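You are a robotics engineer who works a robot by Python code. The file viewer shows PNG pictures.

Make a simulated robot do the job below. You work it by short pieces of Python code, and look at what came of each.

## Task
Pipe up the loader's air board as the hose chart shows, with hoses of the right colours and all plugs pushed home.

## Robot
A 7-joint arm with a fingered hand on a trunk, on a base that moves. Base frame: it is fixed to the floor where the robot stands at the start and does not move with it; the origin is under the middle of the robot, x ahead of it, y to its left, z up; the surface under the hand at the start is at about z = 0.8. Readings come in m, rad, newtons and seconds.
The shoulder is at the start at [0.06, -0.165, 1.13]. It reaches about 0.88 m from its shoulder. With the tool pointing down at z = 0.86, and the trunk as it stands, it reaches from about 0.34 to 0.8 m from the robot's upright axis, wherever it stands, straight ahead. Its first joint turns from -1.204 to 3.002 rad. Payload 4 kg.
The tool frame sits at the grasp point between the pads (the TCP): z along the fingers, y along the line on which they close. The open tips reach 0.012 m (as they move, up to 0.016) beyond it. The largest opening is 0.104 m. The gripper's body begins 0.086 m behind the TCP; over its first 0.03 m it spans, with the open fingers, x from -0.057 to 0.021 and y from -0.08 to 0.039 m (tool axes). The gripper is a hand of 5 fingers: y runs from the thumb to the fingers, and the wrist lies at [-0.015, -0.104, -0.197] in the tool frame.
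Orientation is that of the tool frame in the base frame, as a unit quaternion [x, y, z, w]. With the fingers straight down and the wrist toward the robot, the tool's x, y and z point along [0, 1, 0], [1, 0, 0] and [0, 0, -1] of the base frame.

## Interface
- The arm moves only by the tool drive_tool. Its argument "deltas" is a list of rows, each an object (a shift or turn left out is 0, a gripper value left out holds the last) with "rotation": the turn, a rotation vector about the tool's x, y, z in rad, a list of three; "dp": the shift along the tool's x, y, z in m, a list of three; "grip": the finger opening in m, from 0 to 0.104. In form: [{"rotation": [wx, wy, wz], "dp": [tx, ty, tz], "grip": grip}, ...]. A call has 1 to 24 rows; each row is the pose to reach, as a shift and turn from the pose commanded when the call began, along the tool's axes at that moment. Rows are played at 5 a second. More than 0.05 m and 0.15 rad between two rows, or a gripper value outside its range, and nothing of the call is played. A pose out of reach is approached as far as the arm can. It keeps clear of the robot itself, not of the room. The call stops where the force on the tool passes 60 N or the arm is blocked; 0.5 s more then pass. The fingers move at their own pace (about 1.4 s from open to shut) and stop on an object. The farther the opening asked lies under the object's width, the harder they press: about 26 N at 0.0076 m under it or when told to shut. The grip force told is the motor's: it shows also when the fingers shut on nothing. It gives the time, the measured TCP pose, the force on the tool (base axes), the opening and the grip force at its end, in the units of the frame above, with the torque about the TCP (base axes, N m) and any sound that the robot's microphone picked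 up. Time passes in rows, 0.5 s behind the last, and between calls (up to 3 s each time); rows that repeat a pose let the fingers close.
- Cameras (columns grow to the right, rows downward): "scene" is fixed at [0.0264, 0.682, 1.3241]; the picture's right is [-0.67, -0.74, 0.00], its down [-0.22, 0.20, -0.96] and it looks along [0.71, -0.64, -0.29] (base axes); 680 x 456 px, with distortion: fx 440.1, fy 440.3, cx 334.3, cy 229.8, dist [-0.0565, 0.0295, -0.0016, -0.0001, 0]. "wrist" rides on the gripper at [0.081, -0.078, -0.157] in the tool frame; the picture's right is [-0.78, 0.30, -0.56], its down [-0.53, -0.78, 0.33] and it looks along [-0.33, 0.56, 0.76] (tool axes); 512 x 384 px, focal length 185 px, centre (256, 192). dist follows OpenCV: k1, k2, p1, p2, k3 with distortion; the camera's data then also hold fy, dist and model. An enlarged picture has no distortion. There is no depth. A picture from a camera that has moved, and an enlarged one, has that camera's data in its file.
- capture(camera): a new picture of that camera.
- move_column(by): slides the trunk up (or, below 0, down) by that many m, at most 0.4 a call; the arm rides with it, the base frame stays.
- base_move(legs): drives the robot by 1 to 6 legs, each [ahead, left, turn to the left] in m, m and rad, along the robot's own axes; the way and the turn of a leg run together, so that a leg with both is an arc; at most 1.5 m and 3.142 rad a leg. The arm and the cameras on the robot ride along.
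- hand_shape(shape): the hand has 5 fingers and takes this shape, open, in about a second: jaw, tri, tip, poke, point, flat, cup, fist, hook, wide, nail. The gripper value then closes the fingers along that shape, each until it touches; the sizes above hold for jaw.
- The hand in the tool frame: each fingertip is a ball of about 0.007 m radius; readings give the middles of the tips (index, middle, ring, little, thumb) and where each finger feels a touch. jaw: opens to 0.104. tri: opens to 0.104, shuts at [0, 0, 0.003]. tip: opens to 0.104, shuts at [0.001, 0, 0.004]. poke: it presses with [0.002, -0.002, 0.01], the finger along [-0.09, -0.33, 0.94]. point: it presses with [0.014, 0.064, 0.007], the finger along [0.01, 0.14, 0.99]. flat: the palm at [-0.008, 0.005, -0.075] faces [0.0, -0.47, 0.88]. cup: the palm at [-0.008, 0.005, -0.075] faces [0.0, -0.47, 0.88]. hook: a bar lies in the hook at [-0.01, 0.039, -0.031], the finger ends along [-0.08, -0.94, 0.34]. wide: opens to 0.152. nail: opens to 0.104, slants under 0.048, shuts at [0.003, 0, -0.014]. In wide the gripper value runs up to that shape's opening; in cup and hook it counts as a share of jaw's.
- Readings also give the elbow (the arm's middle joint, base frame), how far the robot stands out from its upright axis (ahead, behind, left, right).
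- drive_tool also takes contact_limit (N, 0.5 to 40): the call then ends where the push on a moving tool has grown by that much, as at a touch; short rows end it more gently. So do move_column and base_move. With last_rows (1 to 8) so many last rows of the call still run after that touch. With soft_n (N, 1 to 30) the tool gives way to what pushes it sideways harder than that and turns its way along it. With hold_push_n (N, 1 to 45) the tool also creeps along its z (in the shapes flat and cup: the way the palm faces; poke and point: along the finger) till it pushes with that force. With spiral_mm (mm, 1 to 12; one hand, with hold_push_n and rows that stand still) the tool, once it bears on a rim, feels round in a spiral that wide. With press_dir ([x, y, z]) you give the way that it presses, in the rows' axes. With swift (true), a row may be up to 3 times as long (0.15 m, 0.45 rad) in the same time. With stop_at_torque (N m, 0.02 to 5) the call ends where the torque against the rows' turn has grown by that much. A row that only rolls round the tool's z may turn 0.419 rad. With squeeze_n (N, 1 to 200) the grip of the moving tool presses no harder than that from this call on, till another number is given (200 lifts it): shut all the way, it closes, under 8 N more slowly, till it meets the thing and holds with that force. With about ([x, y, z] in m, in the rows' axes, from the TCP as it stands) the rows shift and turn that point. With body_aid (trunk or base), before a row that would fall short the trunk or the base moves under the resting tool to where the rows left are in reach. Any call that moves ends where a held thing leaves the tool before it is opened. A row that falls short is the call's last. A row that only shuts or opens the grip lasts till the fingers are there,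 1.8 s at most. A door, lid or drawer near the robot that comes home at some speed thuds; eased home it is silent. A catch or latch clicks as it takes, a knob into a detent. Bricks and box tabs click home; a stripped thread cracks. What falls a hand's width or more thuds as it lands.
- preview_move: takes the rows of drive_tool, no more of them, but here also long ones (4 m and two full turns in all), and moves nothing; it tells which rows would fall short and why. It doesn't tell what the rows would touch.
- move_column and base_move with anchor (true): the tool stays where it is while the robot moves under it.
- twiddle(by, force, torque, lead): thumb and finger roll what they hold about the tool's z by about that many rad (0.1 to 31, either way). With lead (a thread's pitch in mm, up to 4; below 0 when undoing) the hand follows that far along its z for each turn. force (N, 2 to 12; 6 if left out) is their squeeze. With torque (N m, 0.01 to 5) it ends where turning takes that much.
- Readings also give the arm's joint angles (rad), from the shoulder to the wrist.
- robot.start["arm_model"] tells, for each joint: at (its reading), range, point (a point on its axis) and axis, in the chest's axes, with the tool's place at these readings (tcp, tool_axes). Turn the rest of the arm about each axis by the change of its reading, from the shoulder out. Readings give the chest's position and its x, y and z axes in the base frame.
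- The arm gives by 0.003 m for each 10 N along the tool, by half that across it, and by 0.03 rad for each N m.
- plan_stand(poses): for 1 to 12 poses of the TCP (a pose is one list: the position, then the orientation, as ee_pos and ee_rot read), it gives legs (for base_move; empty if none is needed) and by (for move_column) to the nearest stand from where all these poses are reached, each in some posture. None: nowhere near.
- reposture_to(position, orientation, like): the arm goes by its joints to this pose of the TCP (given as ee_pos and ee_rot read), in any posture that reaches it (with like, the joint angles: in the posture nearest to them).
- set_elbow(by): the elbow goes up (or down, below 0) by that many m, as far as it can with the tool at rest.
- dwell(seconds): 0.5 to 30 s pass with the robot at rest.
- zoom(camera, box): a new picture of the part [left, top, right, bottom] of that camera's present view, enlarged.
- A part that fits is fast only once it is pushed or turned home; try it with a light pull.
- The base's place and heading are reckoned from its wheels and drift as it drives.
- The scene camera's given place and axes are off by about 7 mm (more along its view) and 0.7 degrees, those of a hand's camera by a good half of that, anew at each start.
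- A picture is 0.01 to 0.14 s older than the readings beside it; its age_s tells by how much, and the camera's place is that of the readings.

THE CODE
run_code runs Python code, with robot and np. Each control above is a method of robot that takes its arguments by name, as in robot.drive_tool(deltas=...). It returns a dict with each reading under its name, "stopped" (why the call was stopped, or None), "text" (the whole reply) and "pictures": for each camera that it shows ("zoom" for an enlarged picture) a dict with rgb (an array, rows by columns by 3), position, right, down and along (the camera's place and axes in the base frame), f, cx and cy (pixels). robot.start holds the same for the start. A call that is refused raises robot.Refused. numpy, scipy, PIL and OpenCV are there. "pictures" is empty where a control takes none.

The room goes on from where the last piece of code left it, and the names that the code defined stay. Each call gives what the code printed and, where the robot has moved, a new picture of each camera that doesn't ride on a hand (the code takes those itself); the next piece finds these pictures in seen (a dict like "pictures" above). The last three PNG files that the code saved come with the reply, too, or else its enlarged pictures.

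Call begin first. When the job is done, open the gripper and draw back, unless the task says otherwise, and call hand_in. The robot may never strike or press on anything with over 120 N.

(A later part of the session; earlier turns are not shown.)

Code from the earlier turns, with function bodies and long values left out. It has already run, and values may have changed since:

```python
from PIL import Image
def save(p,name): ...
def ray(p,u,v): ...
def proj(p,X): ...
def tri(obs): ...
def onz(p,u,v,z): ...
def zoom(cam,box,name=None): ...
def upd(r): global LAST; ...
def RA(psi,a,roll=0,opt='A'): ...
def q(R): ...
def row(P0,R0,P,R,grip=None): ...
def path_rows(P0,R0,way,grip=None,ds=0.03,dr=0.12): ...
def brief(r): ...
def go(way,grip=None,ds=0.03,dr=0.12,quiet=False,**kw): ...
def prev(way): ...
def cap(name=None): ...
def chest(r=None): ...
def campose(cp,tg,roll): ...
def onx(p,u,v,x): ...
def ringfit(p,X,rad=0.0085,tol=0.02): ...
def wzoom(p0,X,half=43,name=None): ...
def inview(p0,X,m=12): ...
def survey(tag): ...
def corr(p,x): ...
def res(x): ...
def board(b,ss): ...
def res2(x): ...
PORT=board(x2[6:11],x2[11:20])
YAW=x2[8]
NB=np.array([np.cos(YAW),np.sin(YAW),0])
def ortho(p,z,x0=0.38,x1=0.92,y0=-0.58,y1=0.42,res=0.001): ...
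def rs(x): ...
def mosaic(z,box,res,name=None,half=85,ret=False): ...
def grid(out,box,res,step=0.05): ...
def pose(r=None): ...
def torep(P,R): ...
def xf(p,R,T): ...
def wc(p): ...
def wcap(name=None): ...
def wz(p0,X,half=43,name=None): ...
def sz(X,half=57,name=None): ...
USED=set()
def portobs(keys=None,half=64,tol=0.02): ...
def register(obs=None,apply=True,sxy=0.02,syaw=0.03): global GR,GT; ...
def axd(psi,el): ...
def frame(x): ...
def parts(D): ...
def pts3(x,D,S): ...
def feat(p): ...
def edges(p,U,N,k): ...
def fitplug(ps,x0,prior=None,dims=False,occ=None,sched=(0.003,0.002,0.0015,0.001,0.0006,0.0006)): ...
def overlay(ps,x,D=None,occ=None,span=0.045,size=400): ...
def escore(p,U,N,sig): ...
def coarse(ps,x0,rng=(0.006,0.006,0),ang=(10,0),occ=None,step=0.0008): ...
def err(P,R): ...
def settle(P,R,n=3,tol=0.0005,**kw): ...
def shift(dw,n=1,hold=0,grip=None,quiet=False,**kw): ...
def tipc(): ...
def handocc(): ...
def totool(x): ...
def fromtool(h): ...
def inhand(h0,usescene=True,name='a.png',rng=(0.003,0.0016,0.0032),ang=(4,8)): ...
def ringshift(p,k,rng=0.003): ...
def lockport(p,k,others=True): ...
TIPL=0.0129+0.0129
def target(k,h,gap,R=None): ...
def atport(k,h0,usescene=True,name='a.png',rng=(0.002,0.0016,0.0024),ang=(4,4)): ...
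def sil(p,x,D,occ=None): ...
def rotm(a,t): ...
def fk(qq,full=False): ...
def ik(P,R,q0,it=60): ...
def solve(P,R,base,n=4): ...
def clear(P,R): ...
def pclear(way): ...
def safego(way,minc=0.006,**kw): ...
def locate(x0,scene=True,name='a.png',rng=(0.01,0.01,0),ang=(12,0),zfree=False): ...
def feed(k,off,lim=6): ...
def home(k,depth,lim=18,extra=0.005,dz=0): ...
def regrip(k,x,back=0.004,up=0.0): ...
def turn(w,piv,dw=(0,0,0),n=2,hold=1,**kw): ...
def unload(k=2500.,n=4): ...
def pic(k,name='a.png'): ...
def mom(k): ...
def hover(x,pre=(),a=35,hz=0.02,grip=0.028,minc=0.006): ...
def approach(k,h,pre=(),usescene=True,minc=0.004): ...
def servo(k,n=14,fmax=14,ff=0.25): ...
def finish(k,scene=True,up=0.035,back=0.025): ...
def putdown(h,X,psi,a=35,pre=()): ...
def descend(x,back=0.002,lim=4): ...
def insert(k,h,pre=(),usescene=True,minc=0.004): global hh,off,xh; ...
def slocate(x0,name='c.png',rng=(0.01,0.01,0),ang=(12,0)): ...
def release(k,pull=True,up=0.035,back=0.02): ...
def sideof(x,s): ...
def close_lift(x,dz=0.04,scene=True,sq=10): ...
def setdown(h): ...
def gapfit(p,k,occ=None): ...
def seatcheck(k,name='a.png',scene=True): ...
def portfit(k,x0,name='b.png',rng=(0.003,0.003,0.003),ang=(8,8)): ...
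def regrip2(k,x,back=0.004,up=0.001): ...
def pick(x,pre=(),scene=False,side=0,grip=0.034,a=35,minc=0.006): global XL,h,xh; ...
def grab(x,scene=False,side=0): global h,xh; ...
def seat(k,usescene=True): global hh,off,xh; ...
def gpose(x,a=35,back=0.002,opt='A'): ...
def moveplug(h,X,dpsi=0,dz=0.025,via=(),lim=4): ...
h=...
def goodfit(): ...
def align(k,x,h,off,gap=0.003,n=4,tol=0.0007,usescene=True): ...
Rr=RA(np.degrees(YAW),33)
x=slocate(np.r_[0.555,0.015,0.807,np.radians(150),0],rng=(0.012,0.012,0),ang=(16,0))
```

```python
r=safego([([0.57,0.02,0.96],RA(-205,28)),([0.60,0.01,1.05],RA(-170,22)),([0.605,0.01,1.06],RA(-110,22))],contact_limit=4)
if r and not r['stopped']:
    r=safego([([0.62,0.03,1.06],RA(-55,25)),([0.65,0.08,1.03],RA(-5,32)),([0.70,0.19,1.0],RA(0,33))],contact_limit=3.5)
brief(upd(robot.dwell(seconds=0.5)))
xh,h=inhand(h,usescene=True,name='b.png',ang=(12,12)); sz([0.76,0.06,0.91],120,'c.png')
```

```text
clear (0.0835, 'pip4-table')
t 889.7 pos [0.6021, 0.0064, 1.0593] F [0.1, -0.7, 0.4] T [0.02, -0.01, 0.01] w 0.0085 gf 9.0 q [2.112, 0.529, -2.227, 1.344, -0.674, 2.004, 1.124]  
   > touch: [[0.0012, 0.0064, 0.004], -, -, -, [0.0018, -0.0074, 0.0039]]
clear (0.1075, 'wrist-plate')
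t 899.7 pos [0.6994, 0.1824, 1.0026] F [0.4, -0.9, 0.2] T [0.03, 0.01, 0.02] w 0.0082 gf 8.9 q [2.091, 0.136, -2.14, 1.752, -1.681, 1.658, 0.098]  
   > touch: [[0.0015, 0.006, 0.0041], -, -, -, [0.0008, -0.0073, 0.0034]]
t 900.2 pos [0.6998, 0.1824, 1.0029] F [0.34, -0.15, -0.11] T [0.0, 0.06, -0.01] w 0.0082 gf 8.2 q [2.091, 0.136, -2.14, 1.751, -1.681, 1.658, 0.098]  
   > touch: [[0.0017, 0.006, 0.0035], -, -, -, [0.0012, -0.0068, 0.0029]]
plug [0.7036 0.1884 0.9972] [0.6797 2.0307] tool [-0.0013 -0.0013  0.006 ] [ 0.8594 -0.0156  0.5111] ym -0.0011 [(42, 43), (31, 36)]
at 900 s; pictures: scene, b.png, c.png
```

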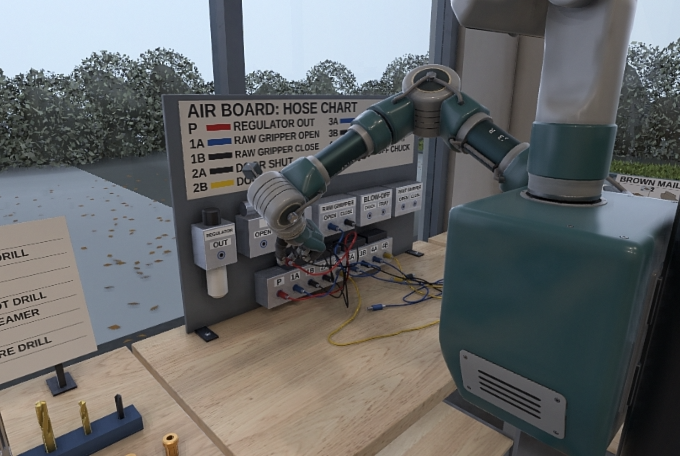

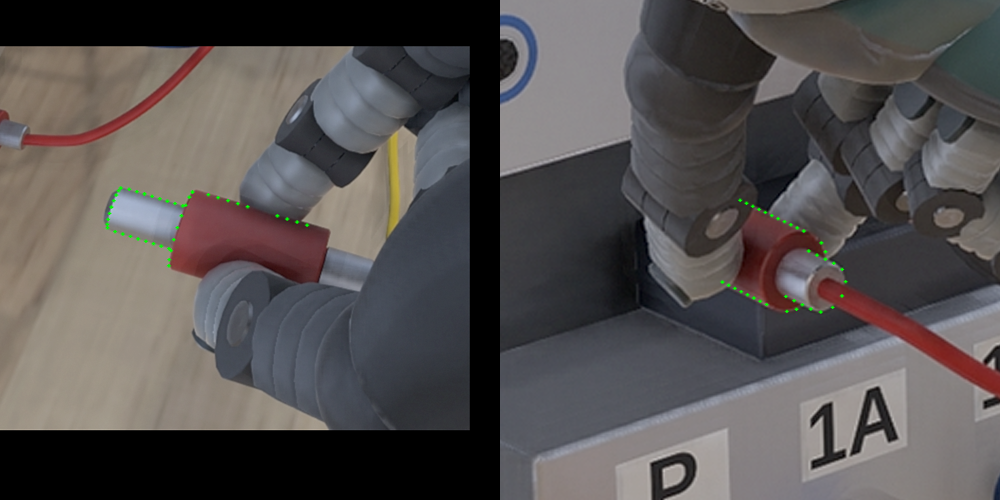

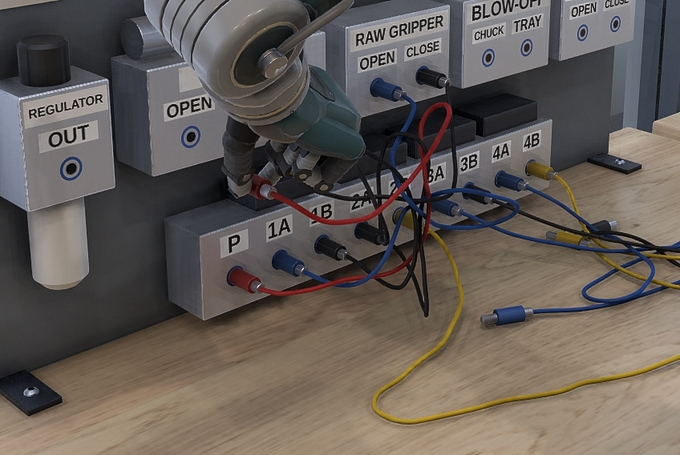

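```python
res_=approach('RG',h)
if res_: xh,hh,off=res_
brief(upd(robot.dwell(seconds=0.5)));sz([0.76,0.1,0.91],130,'b.png')
```

```text
clear (0.0792, 'pip-face')
t 904.5 pos [0.7643, 0.2564, 1.0013] F [0.0, -1.0, -0.6] T [0.01, 0.03, -0.01] w 0.0082 gf 9.3 q [1.955, -0.068, -2.079, 1.307, -1.703, 1.684, -0.138]  
   > touch: [[0.0008, 0.007, 0.004], -, -, -, [0.0007, -0.0071, 0.0034]]
plug [0.7696 0.2606 0.9955] [2.7951 0.046 ] tool [0.0002 0.0006 0.0069] [ 0.8562 -0.0326  0.5156] ym -0.0011 [(33, 42), (33, 38)]
clear (0.0467, 'pip-face')
  ring [('RG', [-0.1, -1.5], 0.36)]
  ring [('RG', [-0.3, 0.5], 0.17), ('DO', [0.4, -0.0], 0.5)]
RG tip (in,left,up) mm [-9.6  0.9  3.3] yaw,el [-0.7  2.7] tool [ 0.0007 -0.0015  0.0049] [ 0.8812 -0.0252  0.472 ] ym -0.0008 [(44, 47), (33, 36)]
  ring [('RG', [-0.4, -0.6], 0.25)]
  ring [('RG', [-0.4, 0.5], 0.12), ('DO', [0.3, 0.1], 0.55)]
RG tip (in,left,up) mm [-6.3 -0.5 -1.9] yaw,el [-0.1 -2.4] tool [-0.0008 -0.0007  0.0059] [ 0.8615 -0.0213  0.5073] ym -0.0001 [(39, 42), (33, 36)]
  ring [('RG', [-0.7, -2.7], 0.27)]
  ring [('RG', [-0.5, 0.3], 0.1), ('DO', [0.4, 0.1], 0.53)]
RG tip (in,left,up) mm [-5.4  0.7  0.9] yaw,el [1.6 2. ] tool [-0.     -0.0014  0.0045] [ 0.8799 -0.047   0.4728] ym -0.0001 [(46, 47), (33, 34)]
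  ring [('RG', [-1.2, -2.2], 0.19)]
  ring [('DO', [0.2, 0.1], 0.67)]
RG tip (in,left,up) mm [-4.6  0.3 -1.2] yaw,el [ 0.1 -1. ] tool [-0.0017 -0.0012  0.0061] [ 0.8719 -0.0524  0.4869] ym -0.001 [(42, 44), (30, 37)]
  ring [('RG', [-0.3, -1.4], 0.19)]
  ring [('DO', [0.1, 0.1], 0.67)]
RG tip (in,left,up) mm [-4.1  0.4 -0.7] yaw,el [ 0.7 -1.5] tool [-0.0012 -0.0013  0.0068] [ 0.8655 -0.0611  0.4972] ym -0.001 [(42, 45), (31, 37)]
clear (0.0394, 'pip-face') (0.0284, 'pip-face')
t 919.1 pos [0.8043, 0.2546, 0.9965] F [0.0, 0.06, -0.23] T [0.01, 0.04, 0.03] w 0.0096 gf 9.0 q [1.754, -0.089, -1.862, 1.026, -1.946, 1.815, -0.347]  
   > touch: [[0.0007, 0.0056, 0.0057], -, -, -, [0.0001, -0.0062, 0.0048]]
at 919 s; pictures: scene, c.png, a.png, b.png
```

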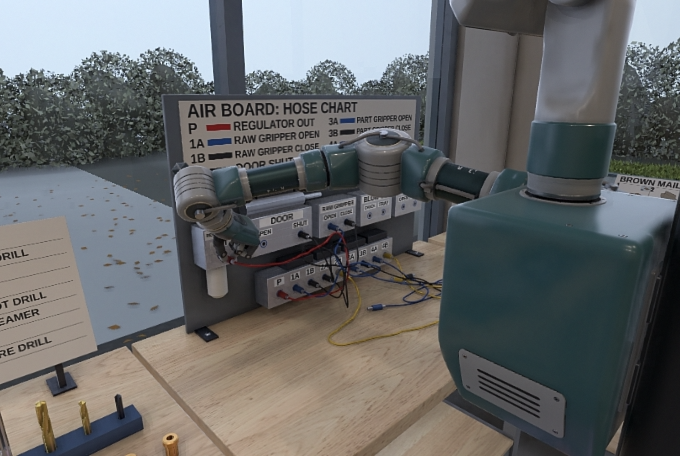

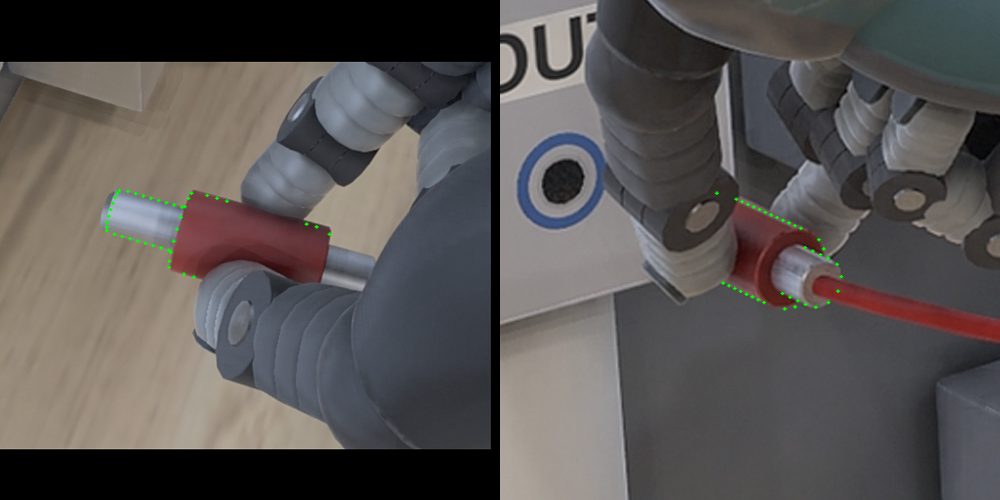

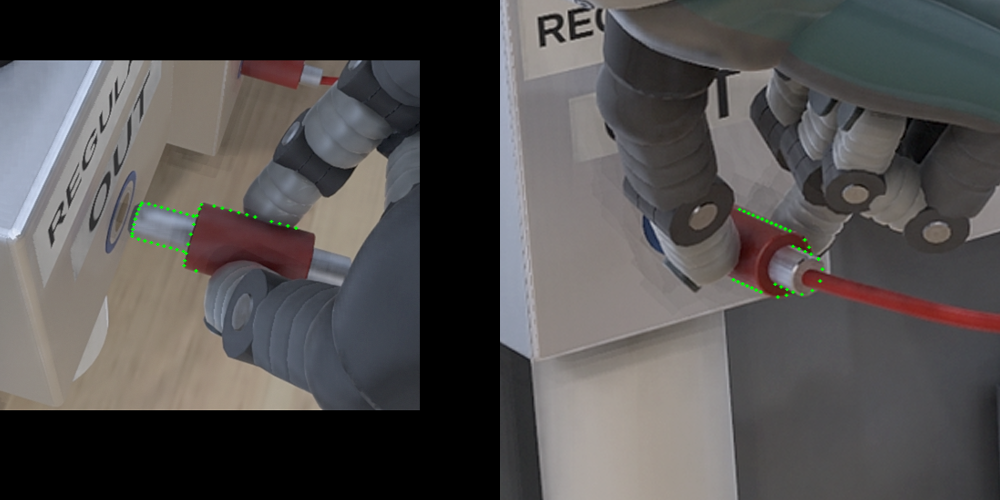

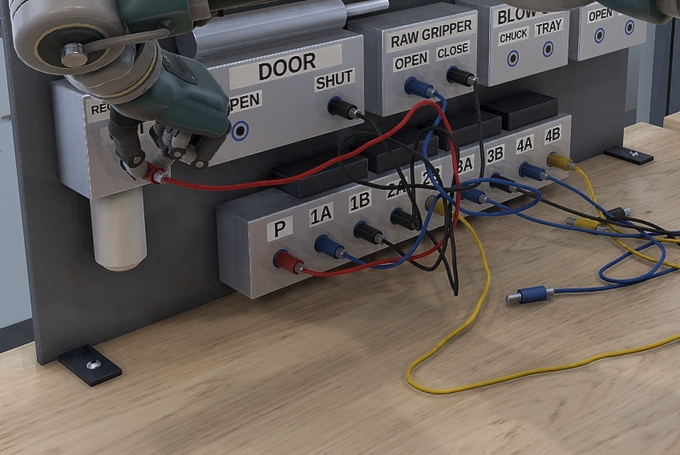

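```python
xh,hh,off=atport('RG',hh)
xh,hh,off=align('RG',xh,hh,off,gap=0.003,n=2,tol=0.0009)
if np.hypot(off[1],off[2])<0.0012: sn=seat('RG')
```

```text
ring [('RG', [-0.3, -1.4], 0.19)]
  ring [('RG', [-0.4, 0.6], 0.12), ('DO', [0.1, 0.1], 0.67)]
RG tip (in,left,up) mm [-3.7  1.9 -1.6] yaw,el [3.3 0.6] tool [-0.0016 -0.0017  0.0087] [ 0.8797 -0.1063  0.4635] ym -0.0004 [(40, 43), (31, 36)]
  ring [('RG', [0.2, -1.9], 0.15)]
  ring [('RG', [-0.4, 0.3], 0.11), ('DO', [0.1, 0.1], 0.69)]
RG tip (in,left,up) mm [-3.  -0.2 -1. ] yaw,el [-1.6  0. ] tool [-0.0018 -0.0014  0.0091] [ 0.8841 -0.0765  0.4609] ym 0.0 [(38, 41), (39, 40)]
  ring [('RG', [0.5, -1.0], 0.18)]
  ring [('RG', [-0.3, 0.4], 0.15), ('DO', [0.2, 0.1], 0.68)]
RG tip (in,left,up) mm [-2.7 -0.5 -0.6] yaw,el [-1.1  0.4] tool [-0.0008 -0.0013  0.0081] [ 0.8855 -0.057   0.4611] ym 0.0 [(41, 42), (35, 37)]
t 922.0 pos [0.8059, 0.2549, 0.9979] F [0.1, -0.3, -0.5] T [0.0, 0.0, -0.03] w 0.0003 gf 5.7 q [1.684, -0.096, -1.74, 0.977, -2.073, 1.894, -0.387] STOP stopped in row 4: the held thing left the tool; the commanded pose is now the measured one
   > heard: thud
   > stopped in row 4: the held thing left the tool; the commanded pose is now the measured one
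tip depth by arm -1.7
  ring [('RG', [-0.7, -0.9], 0.19)]
  ring [('RG', [-0.3, 0.3], 0.31), ('DO', [0.2, 0.0], 0.67)]
RG tip (in,left,up) mm [0.7 0.4 0.1] yaw,el [-1.5  2. ] tool [ 0.0008 -0.0026  0.0103] [ 0.8981 -0.0524  0.4366] ym -0.0011 [(2, 34), (13, 35)]
not in
at 922 s; pictures: scene, a.png, b.png
```

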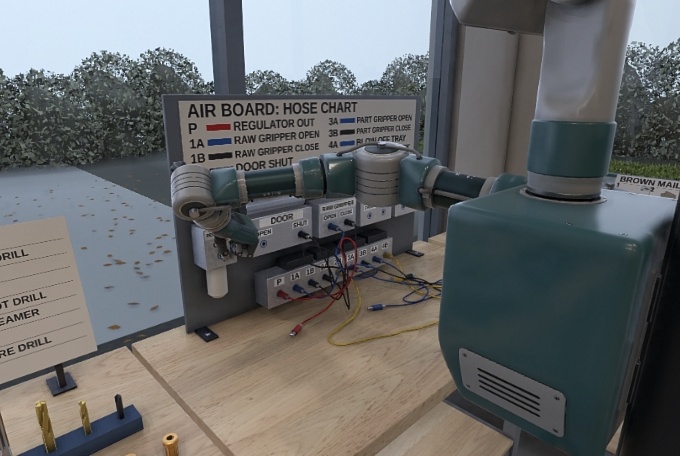

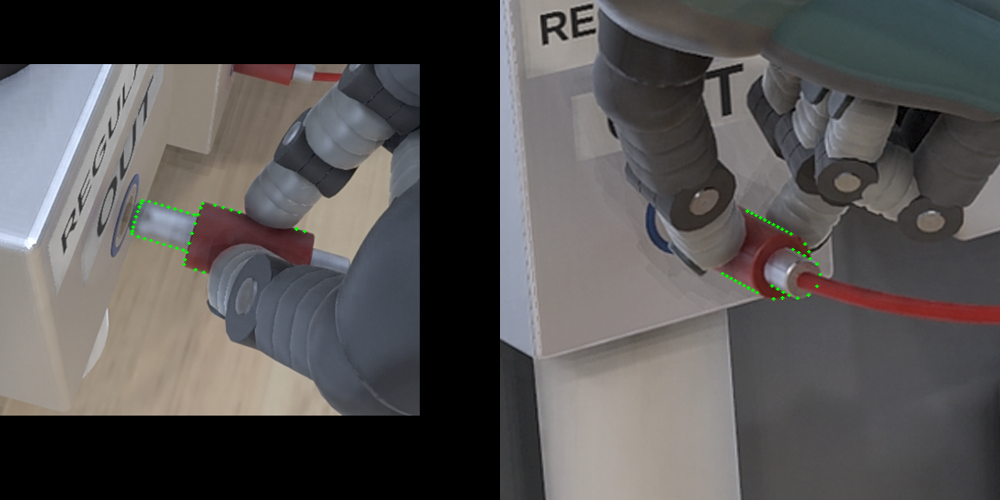

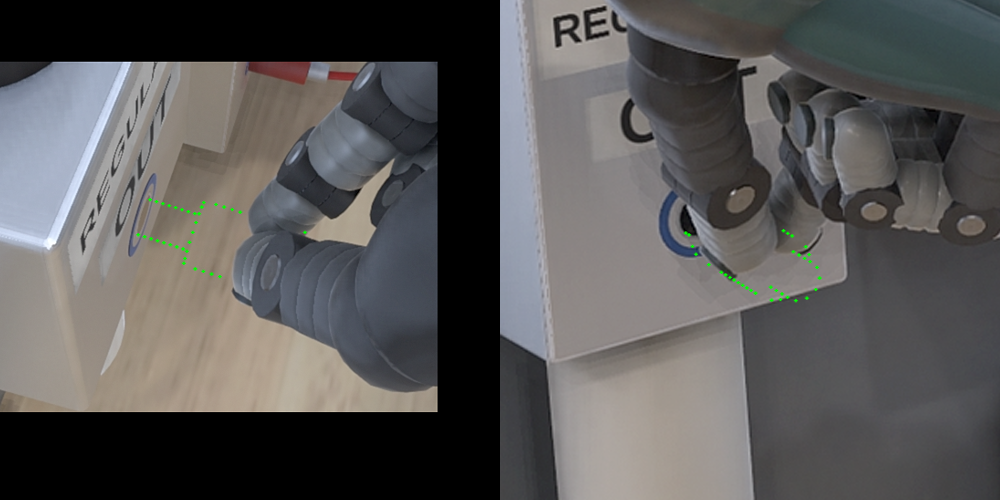

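```python
print(pose())
print(USED)
```

```text
(array([0.8075, 0.2597, 0.9979]), array([[ 0.8825, -0.0551,  0.467 ],
       [-0.0428, -0.9984, -0.037 ],
       [ 0.4683,  0.0127, -0.8835]]))
{'3A', 'P', 'DS', '1B', '4B', '4A', 'RC', '2B', '1A', 'RO', '2A', '3B'}
at 922 s; pictures: none, as the robot has not moved
```

```python
import inspect
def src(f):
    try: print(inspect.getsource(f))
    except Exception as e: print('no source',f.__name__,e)
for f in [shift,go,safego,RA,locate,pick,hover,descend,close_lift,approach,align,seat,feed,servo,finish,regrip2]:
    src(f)
```

```text
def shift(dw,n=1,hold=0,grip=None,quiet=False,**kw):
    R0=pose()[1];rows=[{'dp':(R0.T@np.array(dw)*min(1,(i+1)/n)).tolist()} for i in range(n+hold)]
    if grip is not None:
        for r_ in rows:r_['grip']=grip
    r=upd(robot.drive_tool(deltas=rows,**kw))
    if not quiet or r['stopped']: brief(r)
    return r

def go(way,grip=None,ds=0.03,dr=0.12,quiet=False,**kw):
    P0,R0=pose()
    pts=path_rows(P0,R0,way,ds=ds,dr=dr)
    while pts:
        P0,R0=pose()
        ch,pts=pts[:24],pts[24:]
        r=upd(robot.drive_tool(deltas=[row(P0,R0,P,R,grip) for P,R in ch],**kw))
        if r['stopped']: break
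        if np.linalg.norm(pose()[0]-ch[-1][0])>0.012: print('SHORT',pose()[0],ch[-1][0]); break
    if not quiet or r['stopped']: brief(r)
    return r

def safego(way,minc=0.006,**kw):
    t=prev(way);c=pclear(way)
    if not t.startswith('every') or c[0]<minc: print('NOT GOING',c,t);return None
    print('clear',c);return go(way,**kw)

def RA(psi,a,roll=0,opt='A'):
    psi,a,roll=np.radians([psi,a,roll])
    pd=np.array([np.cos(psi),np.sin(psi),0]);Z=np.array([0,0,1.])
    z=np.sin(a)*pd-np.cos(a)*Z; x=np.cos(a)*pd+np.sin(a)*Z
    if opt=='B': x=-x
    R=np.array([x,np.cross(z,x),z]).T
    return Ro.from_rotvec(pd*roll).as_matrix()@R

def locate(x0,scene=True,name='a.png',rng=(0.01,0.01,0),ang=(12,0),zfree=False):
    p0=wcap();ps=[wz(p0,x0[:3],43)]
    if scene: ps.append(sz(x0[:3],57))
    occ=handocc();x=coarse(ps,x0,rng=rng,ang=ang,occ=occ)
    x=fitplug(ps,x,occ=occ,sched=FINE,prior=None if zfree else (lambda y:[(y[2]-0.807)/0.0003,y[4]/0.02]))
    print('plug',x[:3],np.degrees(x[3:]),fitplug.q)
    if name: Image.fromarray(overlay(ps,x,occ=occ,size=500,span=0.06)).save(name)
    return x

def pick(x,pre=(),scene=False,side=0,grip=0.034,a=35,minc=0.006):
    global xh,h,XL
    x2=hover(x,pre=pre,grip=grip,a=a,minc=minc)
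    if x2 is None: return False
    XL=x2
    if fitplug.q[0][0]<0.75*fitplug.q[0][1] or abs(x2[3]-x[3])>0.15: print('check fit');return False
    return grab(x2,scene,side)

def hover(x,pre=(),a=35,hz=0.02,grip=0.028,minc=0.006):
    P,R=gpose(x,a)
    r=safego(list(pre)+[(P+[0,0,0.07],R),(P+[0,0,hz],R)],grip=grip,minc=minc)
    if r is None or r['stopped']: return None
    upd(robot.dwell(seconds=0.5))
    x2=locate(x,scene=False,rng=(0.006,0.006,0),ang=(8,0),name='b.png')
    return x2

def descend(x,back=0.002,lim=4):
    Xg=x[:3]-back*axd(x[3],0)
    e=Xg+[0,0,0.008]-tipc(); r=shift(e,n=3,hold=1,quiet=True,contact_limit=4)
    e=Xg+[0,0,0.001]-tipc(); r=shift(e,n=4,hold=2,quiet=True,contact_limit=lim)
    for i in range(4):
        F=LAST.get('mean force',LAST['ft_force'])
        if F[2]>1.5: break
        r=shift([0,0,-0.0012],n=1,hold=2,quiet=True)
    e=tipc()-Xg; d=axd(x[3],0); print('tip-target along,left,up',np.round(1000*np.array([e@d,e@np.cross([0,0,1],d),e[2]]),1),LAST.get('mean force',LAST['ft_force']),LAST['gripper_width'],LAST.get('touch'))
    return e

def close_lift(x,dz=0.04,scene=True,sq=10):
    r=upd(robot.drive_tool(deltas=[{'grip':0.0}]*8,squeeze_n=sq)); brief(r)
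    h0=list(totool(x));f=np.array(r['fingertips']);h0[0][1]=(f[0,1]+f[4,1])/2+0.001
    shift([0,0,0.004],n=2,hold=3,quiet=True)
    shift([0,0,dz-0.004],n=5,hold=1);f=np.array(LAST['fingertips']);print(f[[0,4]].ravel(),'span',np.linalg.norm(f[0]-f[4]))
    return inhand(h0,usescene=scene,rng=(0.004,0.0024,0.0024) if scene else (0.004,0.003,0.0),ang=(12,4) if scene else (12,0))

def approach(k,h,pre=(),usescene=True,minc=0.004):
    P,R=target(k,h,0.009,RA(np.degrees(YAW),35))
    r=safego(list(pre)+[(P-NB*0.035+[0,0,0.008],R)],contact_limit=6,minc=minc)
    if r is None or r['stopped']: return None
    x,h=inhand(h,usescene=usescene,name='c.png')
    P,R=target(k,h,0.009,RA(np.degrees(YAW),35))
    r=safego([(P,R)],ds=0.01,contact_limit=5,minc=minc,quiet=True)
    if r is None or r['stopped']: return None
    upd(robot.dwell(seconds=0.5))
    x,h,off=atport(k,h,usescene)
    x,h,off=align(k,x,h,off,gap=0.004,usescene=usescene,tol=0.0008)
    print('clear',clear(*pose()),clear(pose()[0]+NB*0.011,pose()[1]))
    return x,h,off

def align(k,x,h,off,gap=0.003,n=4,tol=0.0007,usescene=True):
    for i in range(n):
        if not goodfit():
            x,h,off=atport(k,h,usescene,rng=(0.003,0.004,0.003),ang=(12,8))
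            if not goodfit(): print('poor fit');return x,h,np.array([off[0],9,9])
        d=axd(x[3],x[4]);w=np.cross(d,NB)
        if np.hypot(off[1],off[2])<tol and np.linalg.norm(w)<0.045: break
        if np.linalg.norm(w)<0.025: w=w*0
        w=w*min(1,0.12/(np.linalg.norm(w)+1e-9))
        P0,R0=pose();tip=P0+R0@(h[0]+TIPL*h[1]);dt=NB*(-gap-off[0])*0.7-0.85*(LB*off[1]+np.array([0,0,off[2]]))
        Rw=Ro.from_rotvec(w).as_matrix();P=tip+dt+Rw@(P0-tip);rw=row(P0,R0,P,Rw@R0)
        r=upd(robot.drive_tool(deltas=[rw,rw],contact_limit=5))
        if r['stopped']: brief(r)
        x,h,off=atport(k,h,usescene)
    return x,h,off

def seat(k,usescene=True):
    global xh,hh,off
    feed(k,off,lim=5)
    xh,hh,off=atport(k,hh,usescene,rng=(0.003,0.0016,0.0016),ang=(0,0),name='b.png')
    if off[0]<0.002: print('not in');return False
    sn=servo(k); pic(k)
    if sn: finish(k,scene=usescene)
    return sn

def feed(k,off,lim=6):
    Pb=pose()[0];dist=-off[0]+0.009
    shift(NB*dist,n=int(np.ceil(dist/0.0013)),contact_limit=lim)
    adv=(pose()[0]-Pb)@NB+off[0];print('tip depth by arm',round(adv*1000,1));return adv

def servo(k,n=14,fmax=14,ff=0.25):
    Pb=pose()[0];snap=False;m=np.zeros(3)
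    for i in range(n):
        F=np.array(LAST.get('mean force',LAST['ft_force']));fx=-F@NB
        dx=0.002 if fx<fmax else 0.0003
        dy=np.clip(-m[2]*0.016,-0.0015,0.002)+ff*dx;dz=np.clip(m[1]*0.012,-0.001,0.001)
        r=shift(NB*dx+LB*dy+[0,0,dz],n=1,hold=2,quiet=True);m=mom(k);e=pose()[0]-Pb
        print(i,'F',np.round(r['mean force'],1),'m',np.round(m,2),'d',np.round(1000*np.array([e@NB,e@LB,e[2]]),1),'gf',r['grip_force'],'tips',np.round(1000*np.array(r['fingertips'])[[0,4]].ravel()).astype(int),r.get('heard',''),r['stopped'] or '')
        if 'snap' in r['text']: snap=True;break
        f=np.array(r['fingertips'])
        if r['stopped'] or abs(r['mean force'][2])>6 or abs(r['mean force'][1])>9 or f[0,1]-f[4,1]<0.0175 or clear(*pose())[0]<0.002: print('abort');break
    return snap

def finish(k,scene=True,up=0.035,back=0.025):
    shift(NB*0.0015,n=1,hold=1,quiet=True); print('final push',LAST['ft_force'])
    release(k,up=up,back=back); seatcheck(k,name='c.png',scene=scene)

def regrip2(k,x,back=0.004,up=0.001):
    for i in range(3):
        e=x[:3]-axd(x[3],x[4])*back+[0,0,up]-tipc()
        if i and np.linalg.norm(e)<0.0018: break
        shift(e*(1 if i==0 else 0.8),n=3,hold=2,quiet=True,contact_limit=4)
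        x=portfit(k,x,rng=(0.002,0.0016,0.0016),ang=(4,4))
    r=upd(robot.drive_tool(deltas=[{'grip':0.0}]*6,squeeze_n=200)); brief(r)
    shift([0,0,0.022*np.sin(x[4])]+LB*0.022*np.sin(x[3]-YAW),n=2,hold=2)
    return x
at 922 s; pictures: none, as the robot has not moved
```

```python
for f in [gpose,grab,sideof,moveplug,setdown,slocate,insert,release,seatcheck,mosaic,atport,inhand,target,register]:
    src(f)
r=shift(-NB*0.06+[0,0,0.01],n=4,hold=1,contact_limit=6)
r=upd(robot.drive_tool(deltas=[{'grip':0.034}]*3,squeeze_n=200))
p=sz(np.array([0.70,0.15,0.807]),57,name='a.png')
p=wcap()
Image.fromarray(p['rgb']).resize((1024,768)).save('b.png')
```

```text
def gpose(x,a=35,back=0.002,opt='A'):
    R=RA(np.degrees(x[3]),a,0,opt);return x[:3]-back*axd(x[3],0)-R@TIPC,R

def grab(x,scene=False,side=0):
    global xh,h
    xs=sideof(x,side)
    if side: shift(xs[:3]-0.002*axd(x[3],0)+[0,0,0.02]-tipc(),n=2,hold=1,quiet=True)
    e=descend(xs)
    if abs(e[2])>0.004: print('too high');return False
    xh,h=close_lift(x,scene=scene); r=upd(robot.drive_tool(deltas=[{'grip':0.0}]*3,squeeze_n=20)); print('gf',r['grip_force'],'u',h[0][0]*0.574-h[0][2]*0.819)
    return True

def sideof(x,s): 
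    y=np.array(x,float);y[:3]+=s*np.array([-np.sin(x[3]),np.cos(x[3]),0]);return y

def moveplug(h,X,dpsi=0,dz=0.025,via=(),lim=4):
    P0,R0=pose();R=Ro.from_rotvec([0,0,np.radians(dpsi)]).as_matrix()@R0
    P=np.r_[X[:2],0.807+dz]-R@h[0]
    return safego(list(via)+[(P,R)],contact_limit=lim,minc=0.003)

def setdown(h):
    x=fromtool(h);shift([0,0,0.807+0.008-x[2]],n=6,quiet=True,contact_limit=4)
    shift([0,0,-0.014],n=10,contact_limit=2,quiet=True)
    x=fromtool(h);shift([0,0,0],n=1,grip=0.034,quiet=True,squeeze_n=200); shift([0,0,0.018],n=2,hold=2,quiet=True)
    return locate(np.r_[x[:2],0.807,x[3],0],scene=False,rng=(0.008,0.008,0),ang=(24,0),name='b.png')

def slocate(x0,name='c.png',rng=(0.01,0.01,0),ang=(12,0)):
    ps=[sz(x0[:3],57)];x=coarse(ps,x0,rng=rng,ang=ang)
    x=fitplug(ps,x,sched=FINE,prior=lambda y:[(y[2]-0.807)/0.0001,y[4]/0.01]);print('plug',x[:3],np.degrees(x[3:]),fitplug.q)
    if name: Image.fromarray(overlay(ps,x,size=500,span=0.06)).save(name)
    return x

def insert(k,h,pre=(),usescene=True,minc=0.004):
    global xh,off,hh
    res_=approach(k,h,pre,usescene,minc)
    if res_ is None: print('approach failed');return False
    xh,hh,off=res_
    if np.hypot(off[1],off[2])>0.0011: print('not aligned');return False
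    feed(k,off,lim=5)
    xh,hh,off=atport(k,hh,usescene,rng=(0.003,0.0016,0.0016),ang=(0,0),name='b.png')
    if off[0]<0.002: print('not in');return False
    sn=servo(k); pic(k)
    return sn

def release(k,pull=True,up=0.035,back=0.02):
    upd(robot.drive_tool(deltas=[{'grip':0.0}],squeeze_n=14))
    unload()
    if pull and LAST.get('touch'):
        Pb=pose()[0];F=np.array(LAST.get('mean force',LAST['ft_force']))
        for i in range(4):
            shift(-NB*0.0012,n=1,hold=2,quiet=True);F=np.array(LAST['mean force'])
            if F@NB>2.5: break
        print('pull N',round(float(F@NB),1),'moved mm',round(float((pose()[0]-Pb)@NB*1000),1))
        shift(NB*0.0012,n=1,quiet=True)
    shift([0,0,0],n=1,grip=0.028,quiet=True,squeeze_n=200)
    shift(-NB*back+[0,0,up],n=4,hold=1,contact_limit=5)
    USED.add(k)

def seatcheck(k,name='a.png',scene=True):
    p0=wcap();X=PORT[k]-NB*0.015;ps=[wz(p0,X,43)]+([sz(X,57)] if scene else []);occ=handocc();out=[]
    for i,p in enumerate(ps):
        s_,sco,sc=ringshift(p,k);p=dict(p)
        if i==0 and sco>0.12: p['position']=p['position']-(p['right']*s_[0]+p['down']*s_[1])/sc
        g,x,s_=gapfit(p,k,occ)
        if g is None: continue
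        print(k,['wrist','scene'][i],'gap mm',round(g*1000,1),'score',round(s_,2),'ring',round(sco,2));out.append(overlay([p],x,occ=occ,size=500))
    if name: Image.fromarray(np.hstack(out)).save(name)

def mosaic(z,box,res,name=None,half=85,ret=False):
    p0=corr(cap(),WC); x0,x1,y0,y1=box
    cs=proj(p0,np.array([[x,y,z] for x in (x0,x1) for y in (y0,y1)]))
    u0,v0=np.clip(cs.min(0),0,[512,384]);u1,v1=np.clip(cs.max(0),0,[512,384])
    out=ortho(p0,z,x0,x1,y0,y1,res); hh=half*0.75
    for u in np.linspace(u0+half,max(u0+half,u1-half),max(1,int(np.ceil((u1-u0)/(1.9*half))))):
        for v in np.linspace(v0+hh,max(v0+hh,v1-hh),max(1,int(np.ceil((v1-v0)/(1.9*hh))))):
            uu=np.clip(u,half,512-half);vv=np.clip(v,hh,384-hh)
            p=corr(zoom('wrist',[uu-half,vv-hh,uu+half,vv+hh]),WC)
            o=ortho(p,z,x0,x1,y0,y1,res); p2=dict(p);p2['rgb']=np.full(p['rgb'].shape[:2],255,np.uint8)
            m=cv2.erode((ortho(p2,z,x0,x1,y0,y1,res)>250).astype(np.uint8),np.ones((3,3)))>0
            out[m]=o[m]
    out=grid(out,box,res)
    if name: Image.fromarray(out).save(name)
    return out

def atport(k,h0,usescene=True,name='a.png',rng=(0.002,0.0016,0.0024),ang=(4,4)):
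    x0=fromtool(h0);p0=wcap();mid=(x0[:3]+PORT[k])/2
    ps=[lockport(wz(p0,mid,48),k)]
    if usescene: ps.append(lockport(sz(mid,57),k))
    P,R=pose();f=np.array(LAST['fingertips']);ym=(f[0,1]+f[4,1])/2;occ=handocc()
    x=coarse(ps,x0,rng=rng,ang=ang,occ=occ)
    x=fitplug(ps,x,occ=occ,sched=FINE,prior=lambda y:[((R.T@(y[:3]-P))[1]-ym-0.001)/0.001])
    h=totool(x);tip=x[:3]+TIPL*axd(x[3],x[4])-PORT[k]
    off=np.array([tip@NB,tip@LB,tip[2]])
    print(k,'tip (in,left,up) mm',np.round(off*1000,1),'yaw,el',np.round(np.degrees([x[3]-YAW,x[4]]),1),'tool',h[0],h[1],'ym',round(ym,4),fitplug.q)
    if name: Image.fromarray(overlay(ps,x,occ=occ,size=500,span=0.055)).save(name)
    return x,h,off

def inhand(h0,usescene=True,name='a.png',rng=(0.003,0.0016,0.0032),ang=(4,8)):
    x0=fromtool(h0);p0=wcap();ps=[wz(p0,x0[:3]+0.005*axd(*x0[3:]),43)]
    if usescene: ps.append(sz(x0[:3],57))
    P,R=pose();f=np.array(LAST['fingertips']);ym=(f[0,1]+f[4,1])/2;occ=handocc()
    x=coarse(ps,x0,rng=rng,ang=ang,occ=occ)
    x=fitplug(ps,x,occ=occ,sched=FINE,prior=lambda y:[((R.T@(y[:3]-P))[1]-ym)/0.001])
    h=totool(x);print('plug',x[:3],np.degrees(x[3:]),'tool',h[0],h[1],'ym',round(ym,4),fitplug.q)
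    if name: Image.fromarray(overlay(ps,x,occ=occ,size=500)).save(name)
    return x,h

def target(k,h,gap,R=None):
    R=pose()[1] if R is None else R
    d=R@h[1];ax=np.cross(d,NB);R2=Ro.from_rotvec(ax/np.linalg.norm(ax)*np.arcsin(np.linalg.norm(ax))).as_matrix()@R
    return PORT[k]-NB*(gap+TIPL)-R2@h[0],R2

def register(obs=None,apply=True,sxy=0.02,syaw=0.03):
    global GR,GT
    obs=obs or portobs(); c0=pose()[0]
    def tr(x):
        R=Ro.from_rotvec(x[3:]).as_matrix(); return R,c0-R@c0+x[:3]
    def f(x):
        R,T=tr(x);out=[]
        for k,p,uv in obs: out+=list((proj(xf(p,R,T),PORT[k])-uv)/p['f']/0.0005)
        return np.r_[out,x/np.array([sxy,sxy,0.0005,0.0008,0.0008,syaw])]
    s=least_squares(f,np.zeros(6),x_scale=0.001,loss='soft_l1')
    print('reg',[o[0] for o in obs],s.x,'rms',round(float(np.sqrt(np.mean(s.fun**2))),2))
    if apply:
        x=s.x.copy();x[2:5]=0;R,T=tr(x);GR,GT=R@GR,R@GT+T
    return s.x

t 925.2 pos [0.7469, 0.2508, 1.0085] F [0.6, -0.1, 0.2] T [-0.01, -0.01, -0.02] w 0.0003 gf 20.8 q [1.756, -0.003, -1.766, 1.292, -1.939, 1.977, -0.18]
at 927 s; pictures: scene, a.png, b.png
```

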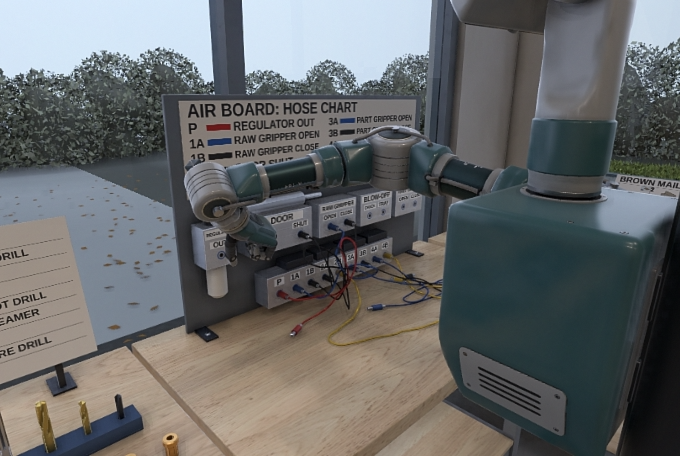

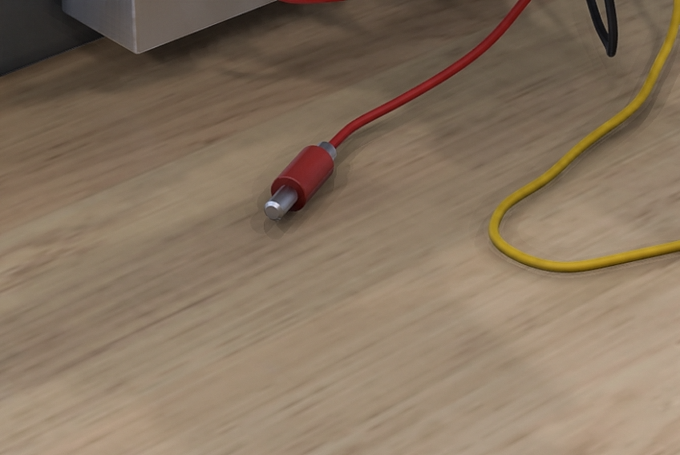

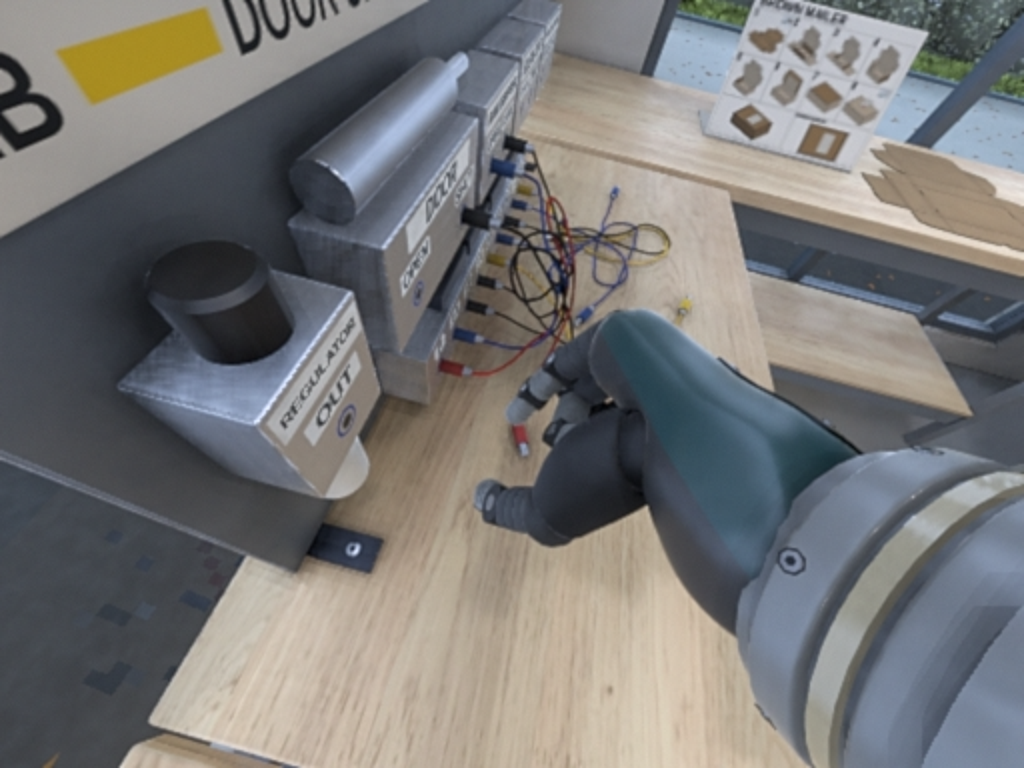

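```python
x=locate(np.array([0.695,0.15,0.808,np.radians(115),0]),scene=True,rng=(0.02,0.02,0.003),ang=(24,8),zfree=True,name='a.png')
xr=x
p=zoom('scene',[265,205,415,355]);Image.fromarray(p['rgb']).save('b.png')
p=zoom('wrist',[205,85,345,235]);Image.fromarray(p['rgb']).save('c.png')
```

```text
plug [0.721  0.1441 0.8112] [125.5811   7.2932] [(11, 30), (34, 69)]
at 927 s; pictures: a.png, b.png, c.png
```

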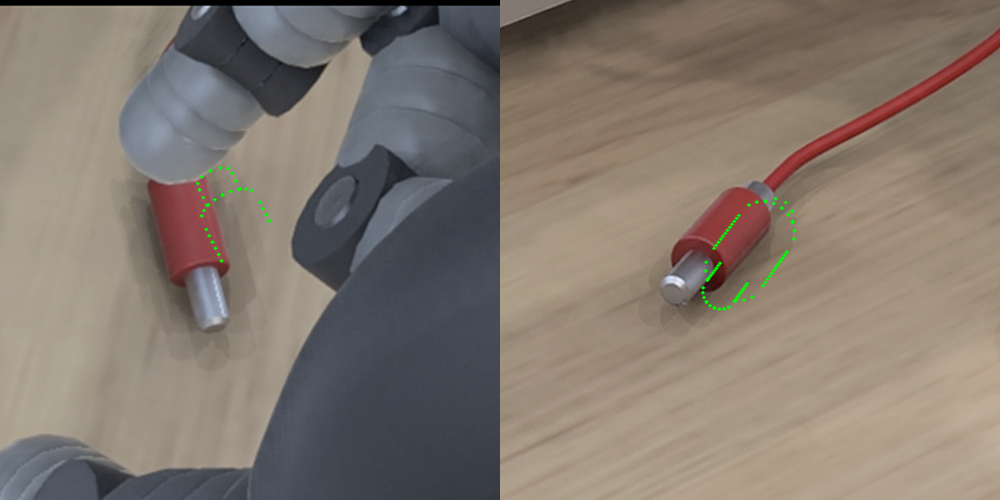

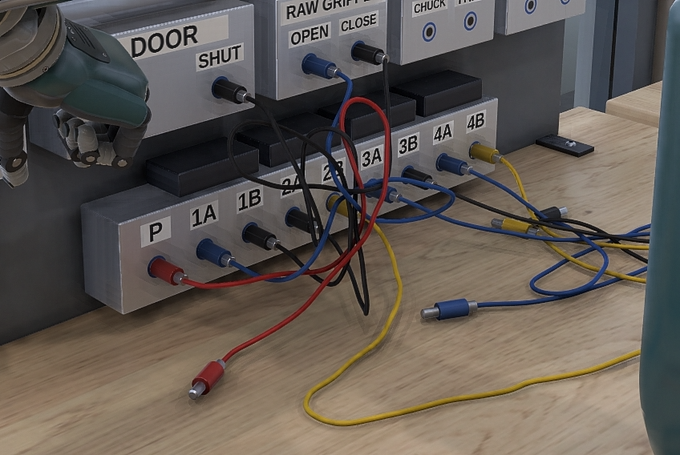

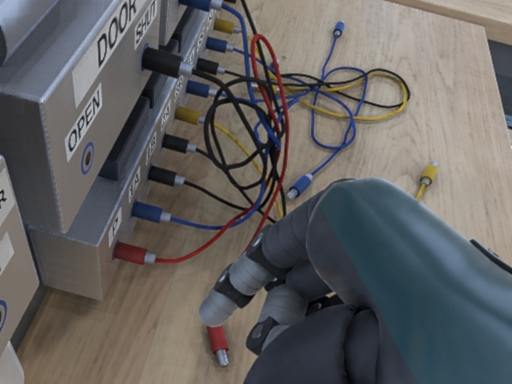

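```python
x=slocate(np.array([0.735,0.145,0.807,np.radians(105),0]),rng=(0.015,0.015,0),ang=(24,0),name='a.png')
x=locate(x,scene=True,rng=(0.004,0.004,0.002),ang=(8,8),zfree=True,name='b.png')
xr=x
P,R=gpose(np.r_[x[:4],0],35)
print(P,clear(P,R),clear(P+[0,0,0.02],R))
print(prev([(P+[0,0,0.07],R),(P,R)]))
```

```text
plug [0.7357 0.1418 0.807 ] [117.5197   0.5189] [(71, 71)]
plug [0.7362 0.1412 0.8067] [117.4875   0.7717] [(29, 31), (71, 71)]
[0.7381 0.1375 0.8097] (-0.0039, 'mcp4-1A') (0.0012, 'mcp4-1A')
would fall short: row 2 (row 2: joint 7 at its end (1 is at the shoulder); short by 0.063 m and 0.017 rad; another posture of the arm reaches the last pose; with body_aid the robot looks for a place from which the rows are in reach)
at 927 s; pictures: scene, a.png, b.png
```

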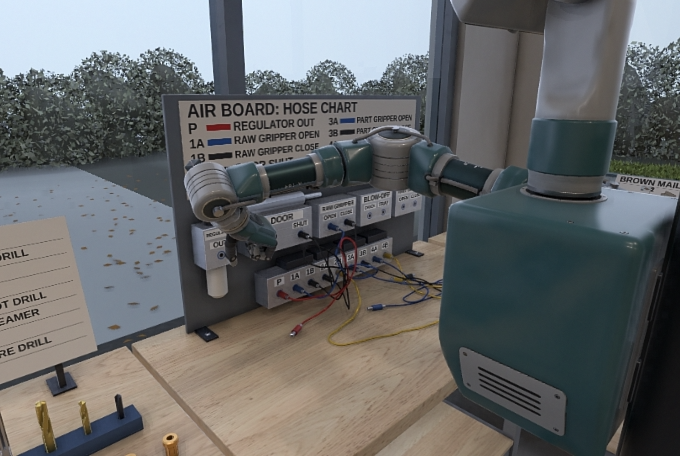

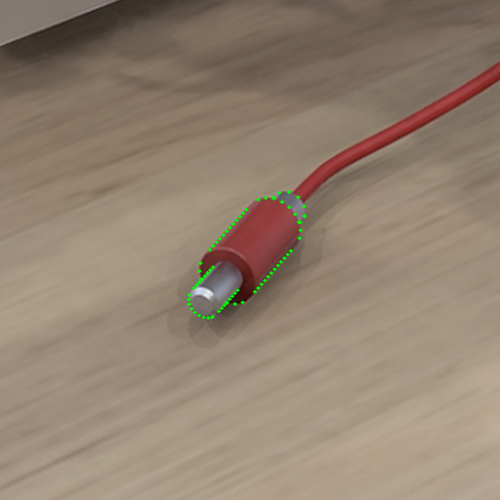

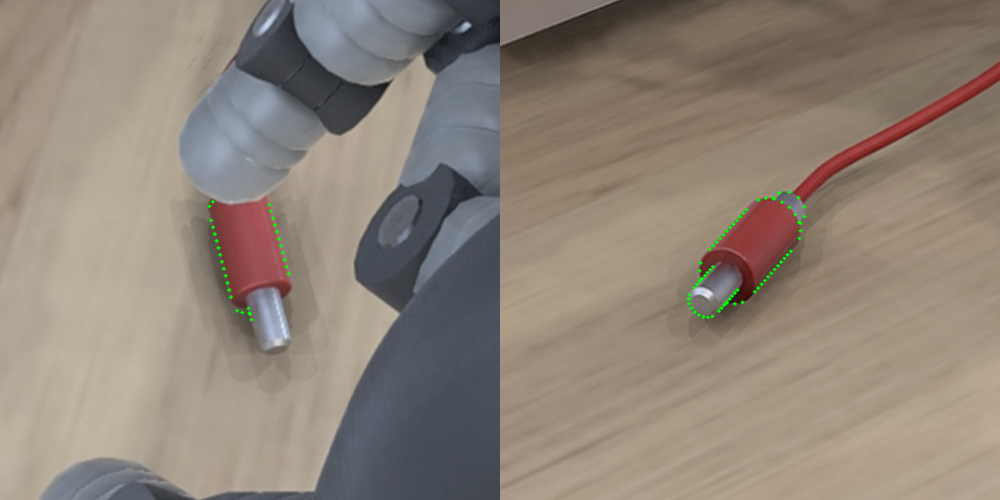

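```python
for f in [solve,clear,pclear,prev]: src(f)
for psi in [100,110,117.5]:
  for a in [0,10,20,28]:
    xx=np.r_[xr[:3],np.radians(psi),0]
    P,R=gpose(xx,a)
    print(psi,a,clear(P,R),prev([(np.array([0.66,0.22,1.0]),RA(40,20)),(P+[-0.03,0.03,0.07],R),(P,R)])[:110])
```

```text
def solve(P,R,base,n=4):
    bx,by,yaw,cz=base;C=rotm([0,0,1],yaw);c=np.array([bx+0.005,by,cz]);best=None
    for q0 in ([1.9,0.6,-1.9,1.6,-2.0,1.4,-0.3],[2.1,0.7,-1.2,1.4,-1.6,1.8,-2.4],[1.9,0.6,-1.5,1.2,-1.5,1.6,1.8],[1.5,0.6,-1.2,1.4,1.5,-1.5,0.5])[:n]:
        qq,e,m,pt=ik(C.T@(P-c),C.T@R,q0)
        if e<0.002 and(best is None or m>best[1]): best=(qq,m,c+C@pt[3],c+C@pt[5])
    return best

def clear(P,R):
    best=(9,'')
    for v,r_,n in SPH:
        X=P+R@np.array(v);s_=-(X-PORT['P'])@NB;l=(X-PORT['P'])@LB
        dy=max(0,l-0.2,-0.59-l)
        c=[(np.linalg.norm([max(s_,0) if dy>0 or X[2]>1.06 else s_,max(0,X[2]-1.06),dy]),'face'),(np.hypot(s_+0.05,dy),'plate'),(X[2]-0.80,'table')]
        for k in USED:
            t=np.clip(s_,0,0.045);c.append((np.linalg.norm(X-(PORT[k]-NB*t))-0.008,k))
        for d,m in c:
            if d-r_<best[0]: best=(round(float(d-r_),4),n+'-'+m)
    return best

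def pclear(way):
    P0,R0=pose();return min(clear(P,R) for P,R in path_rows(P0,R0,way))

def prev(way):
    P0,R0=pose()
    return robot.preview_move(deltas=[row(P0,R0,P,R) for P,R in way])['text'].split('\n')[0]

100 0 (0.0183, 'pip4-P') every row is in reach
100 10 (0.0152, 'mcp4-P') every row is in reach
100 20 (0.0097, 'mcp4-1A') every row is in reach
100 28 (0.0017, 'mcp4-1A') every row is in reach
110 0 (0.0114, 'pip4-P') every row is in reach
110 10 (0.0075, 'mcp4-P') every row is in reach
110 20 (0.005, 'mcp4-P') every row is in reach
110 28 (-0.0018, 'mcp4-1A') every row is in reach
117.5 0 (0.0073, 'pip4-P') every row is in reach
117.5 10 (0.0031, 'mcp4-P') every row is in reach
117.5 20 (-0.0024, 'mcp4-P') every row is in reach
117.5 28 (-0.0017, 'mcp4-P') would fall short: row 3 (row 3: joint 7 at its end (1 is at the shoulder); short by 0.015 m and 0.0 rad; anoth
at 927 s; pictures: scene
```

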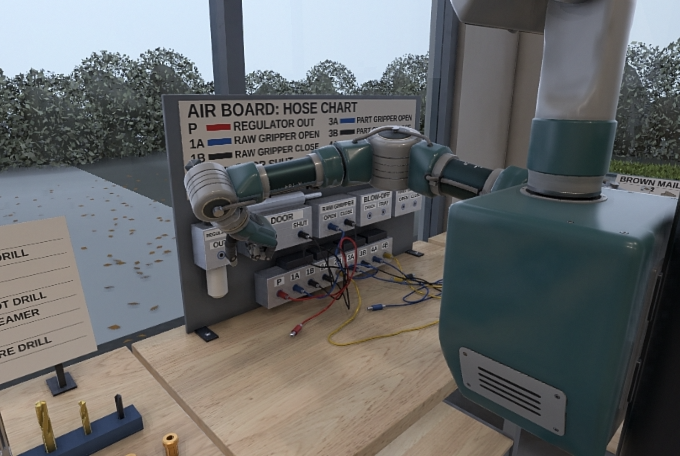

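```python
xx=np.r_[xr[:3],np.radians(107),0]
P,R=gpose(xx,3)
r=safego([(np.array([0.66,0.23,0.99]),RA(45,15)),(P+[-0.05,0.04,0.09],R),(P+[-0.01,0.01,0.045],R),(P+[0,0,0.02],R)],grip=0.034,contact_limit=8)
if r and not r['stopped']:
    upd(robot.dwell(seconds=0.5))
    x2=locate(xr,scene=True,rng=(0.006,0.006,0),ang=(8,0),name='b.png')
```

```text
clear (0.018, 'pip4-P')
t 939.1 pos [0.7346, 0.135, 0.8303] F [-0.6, -0.1, 0.0] T [0.02, -0.02, -0.04] w 0.0325 gf 0.0 q [1.672, 0.661, -2.107, 1.7, -2.197, 0.651, -1.976]  
plug [0.7381 0.1399 0.8055] [117.6466   0.5463] [(59, 66), (70, 71)]
at 940 s; pictures: scene, b.png
```

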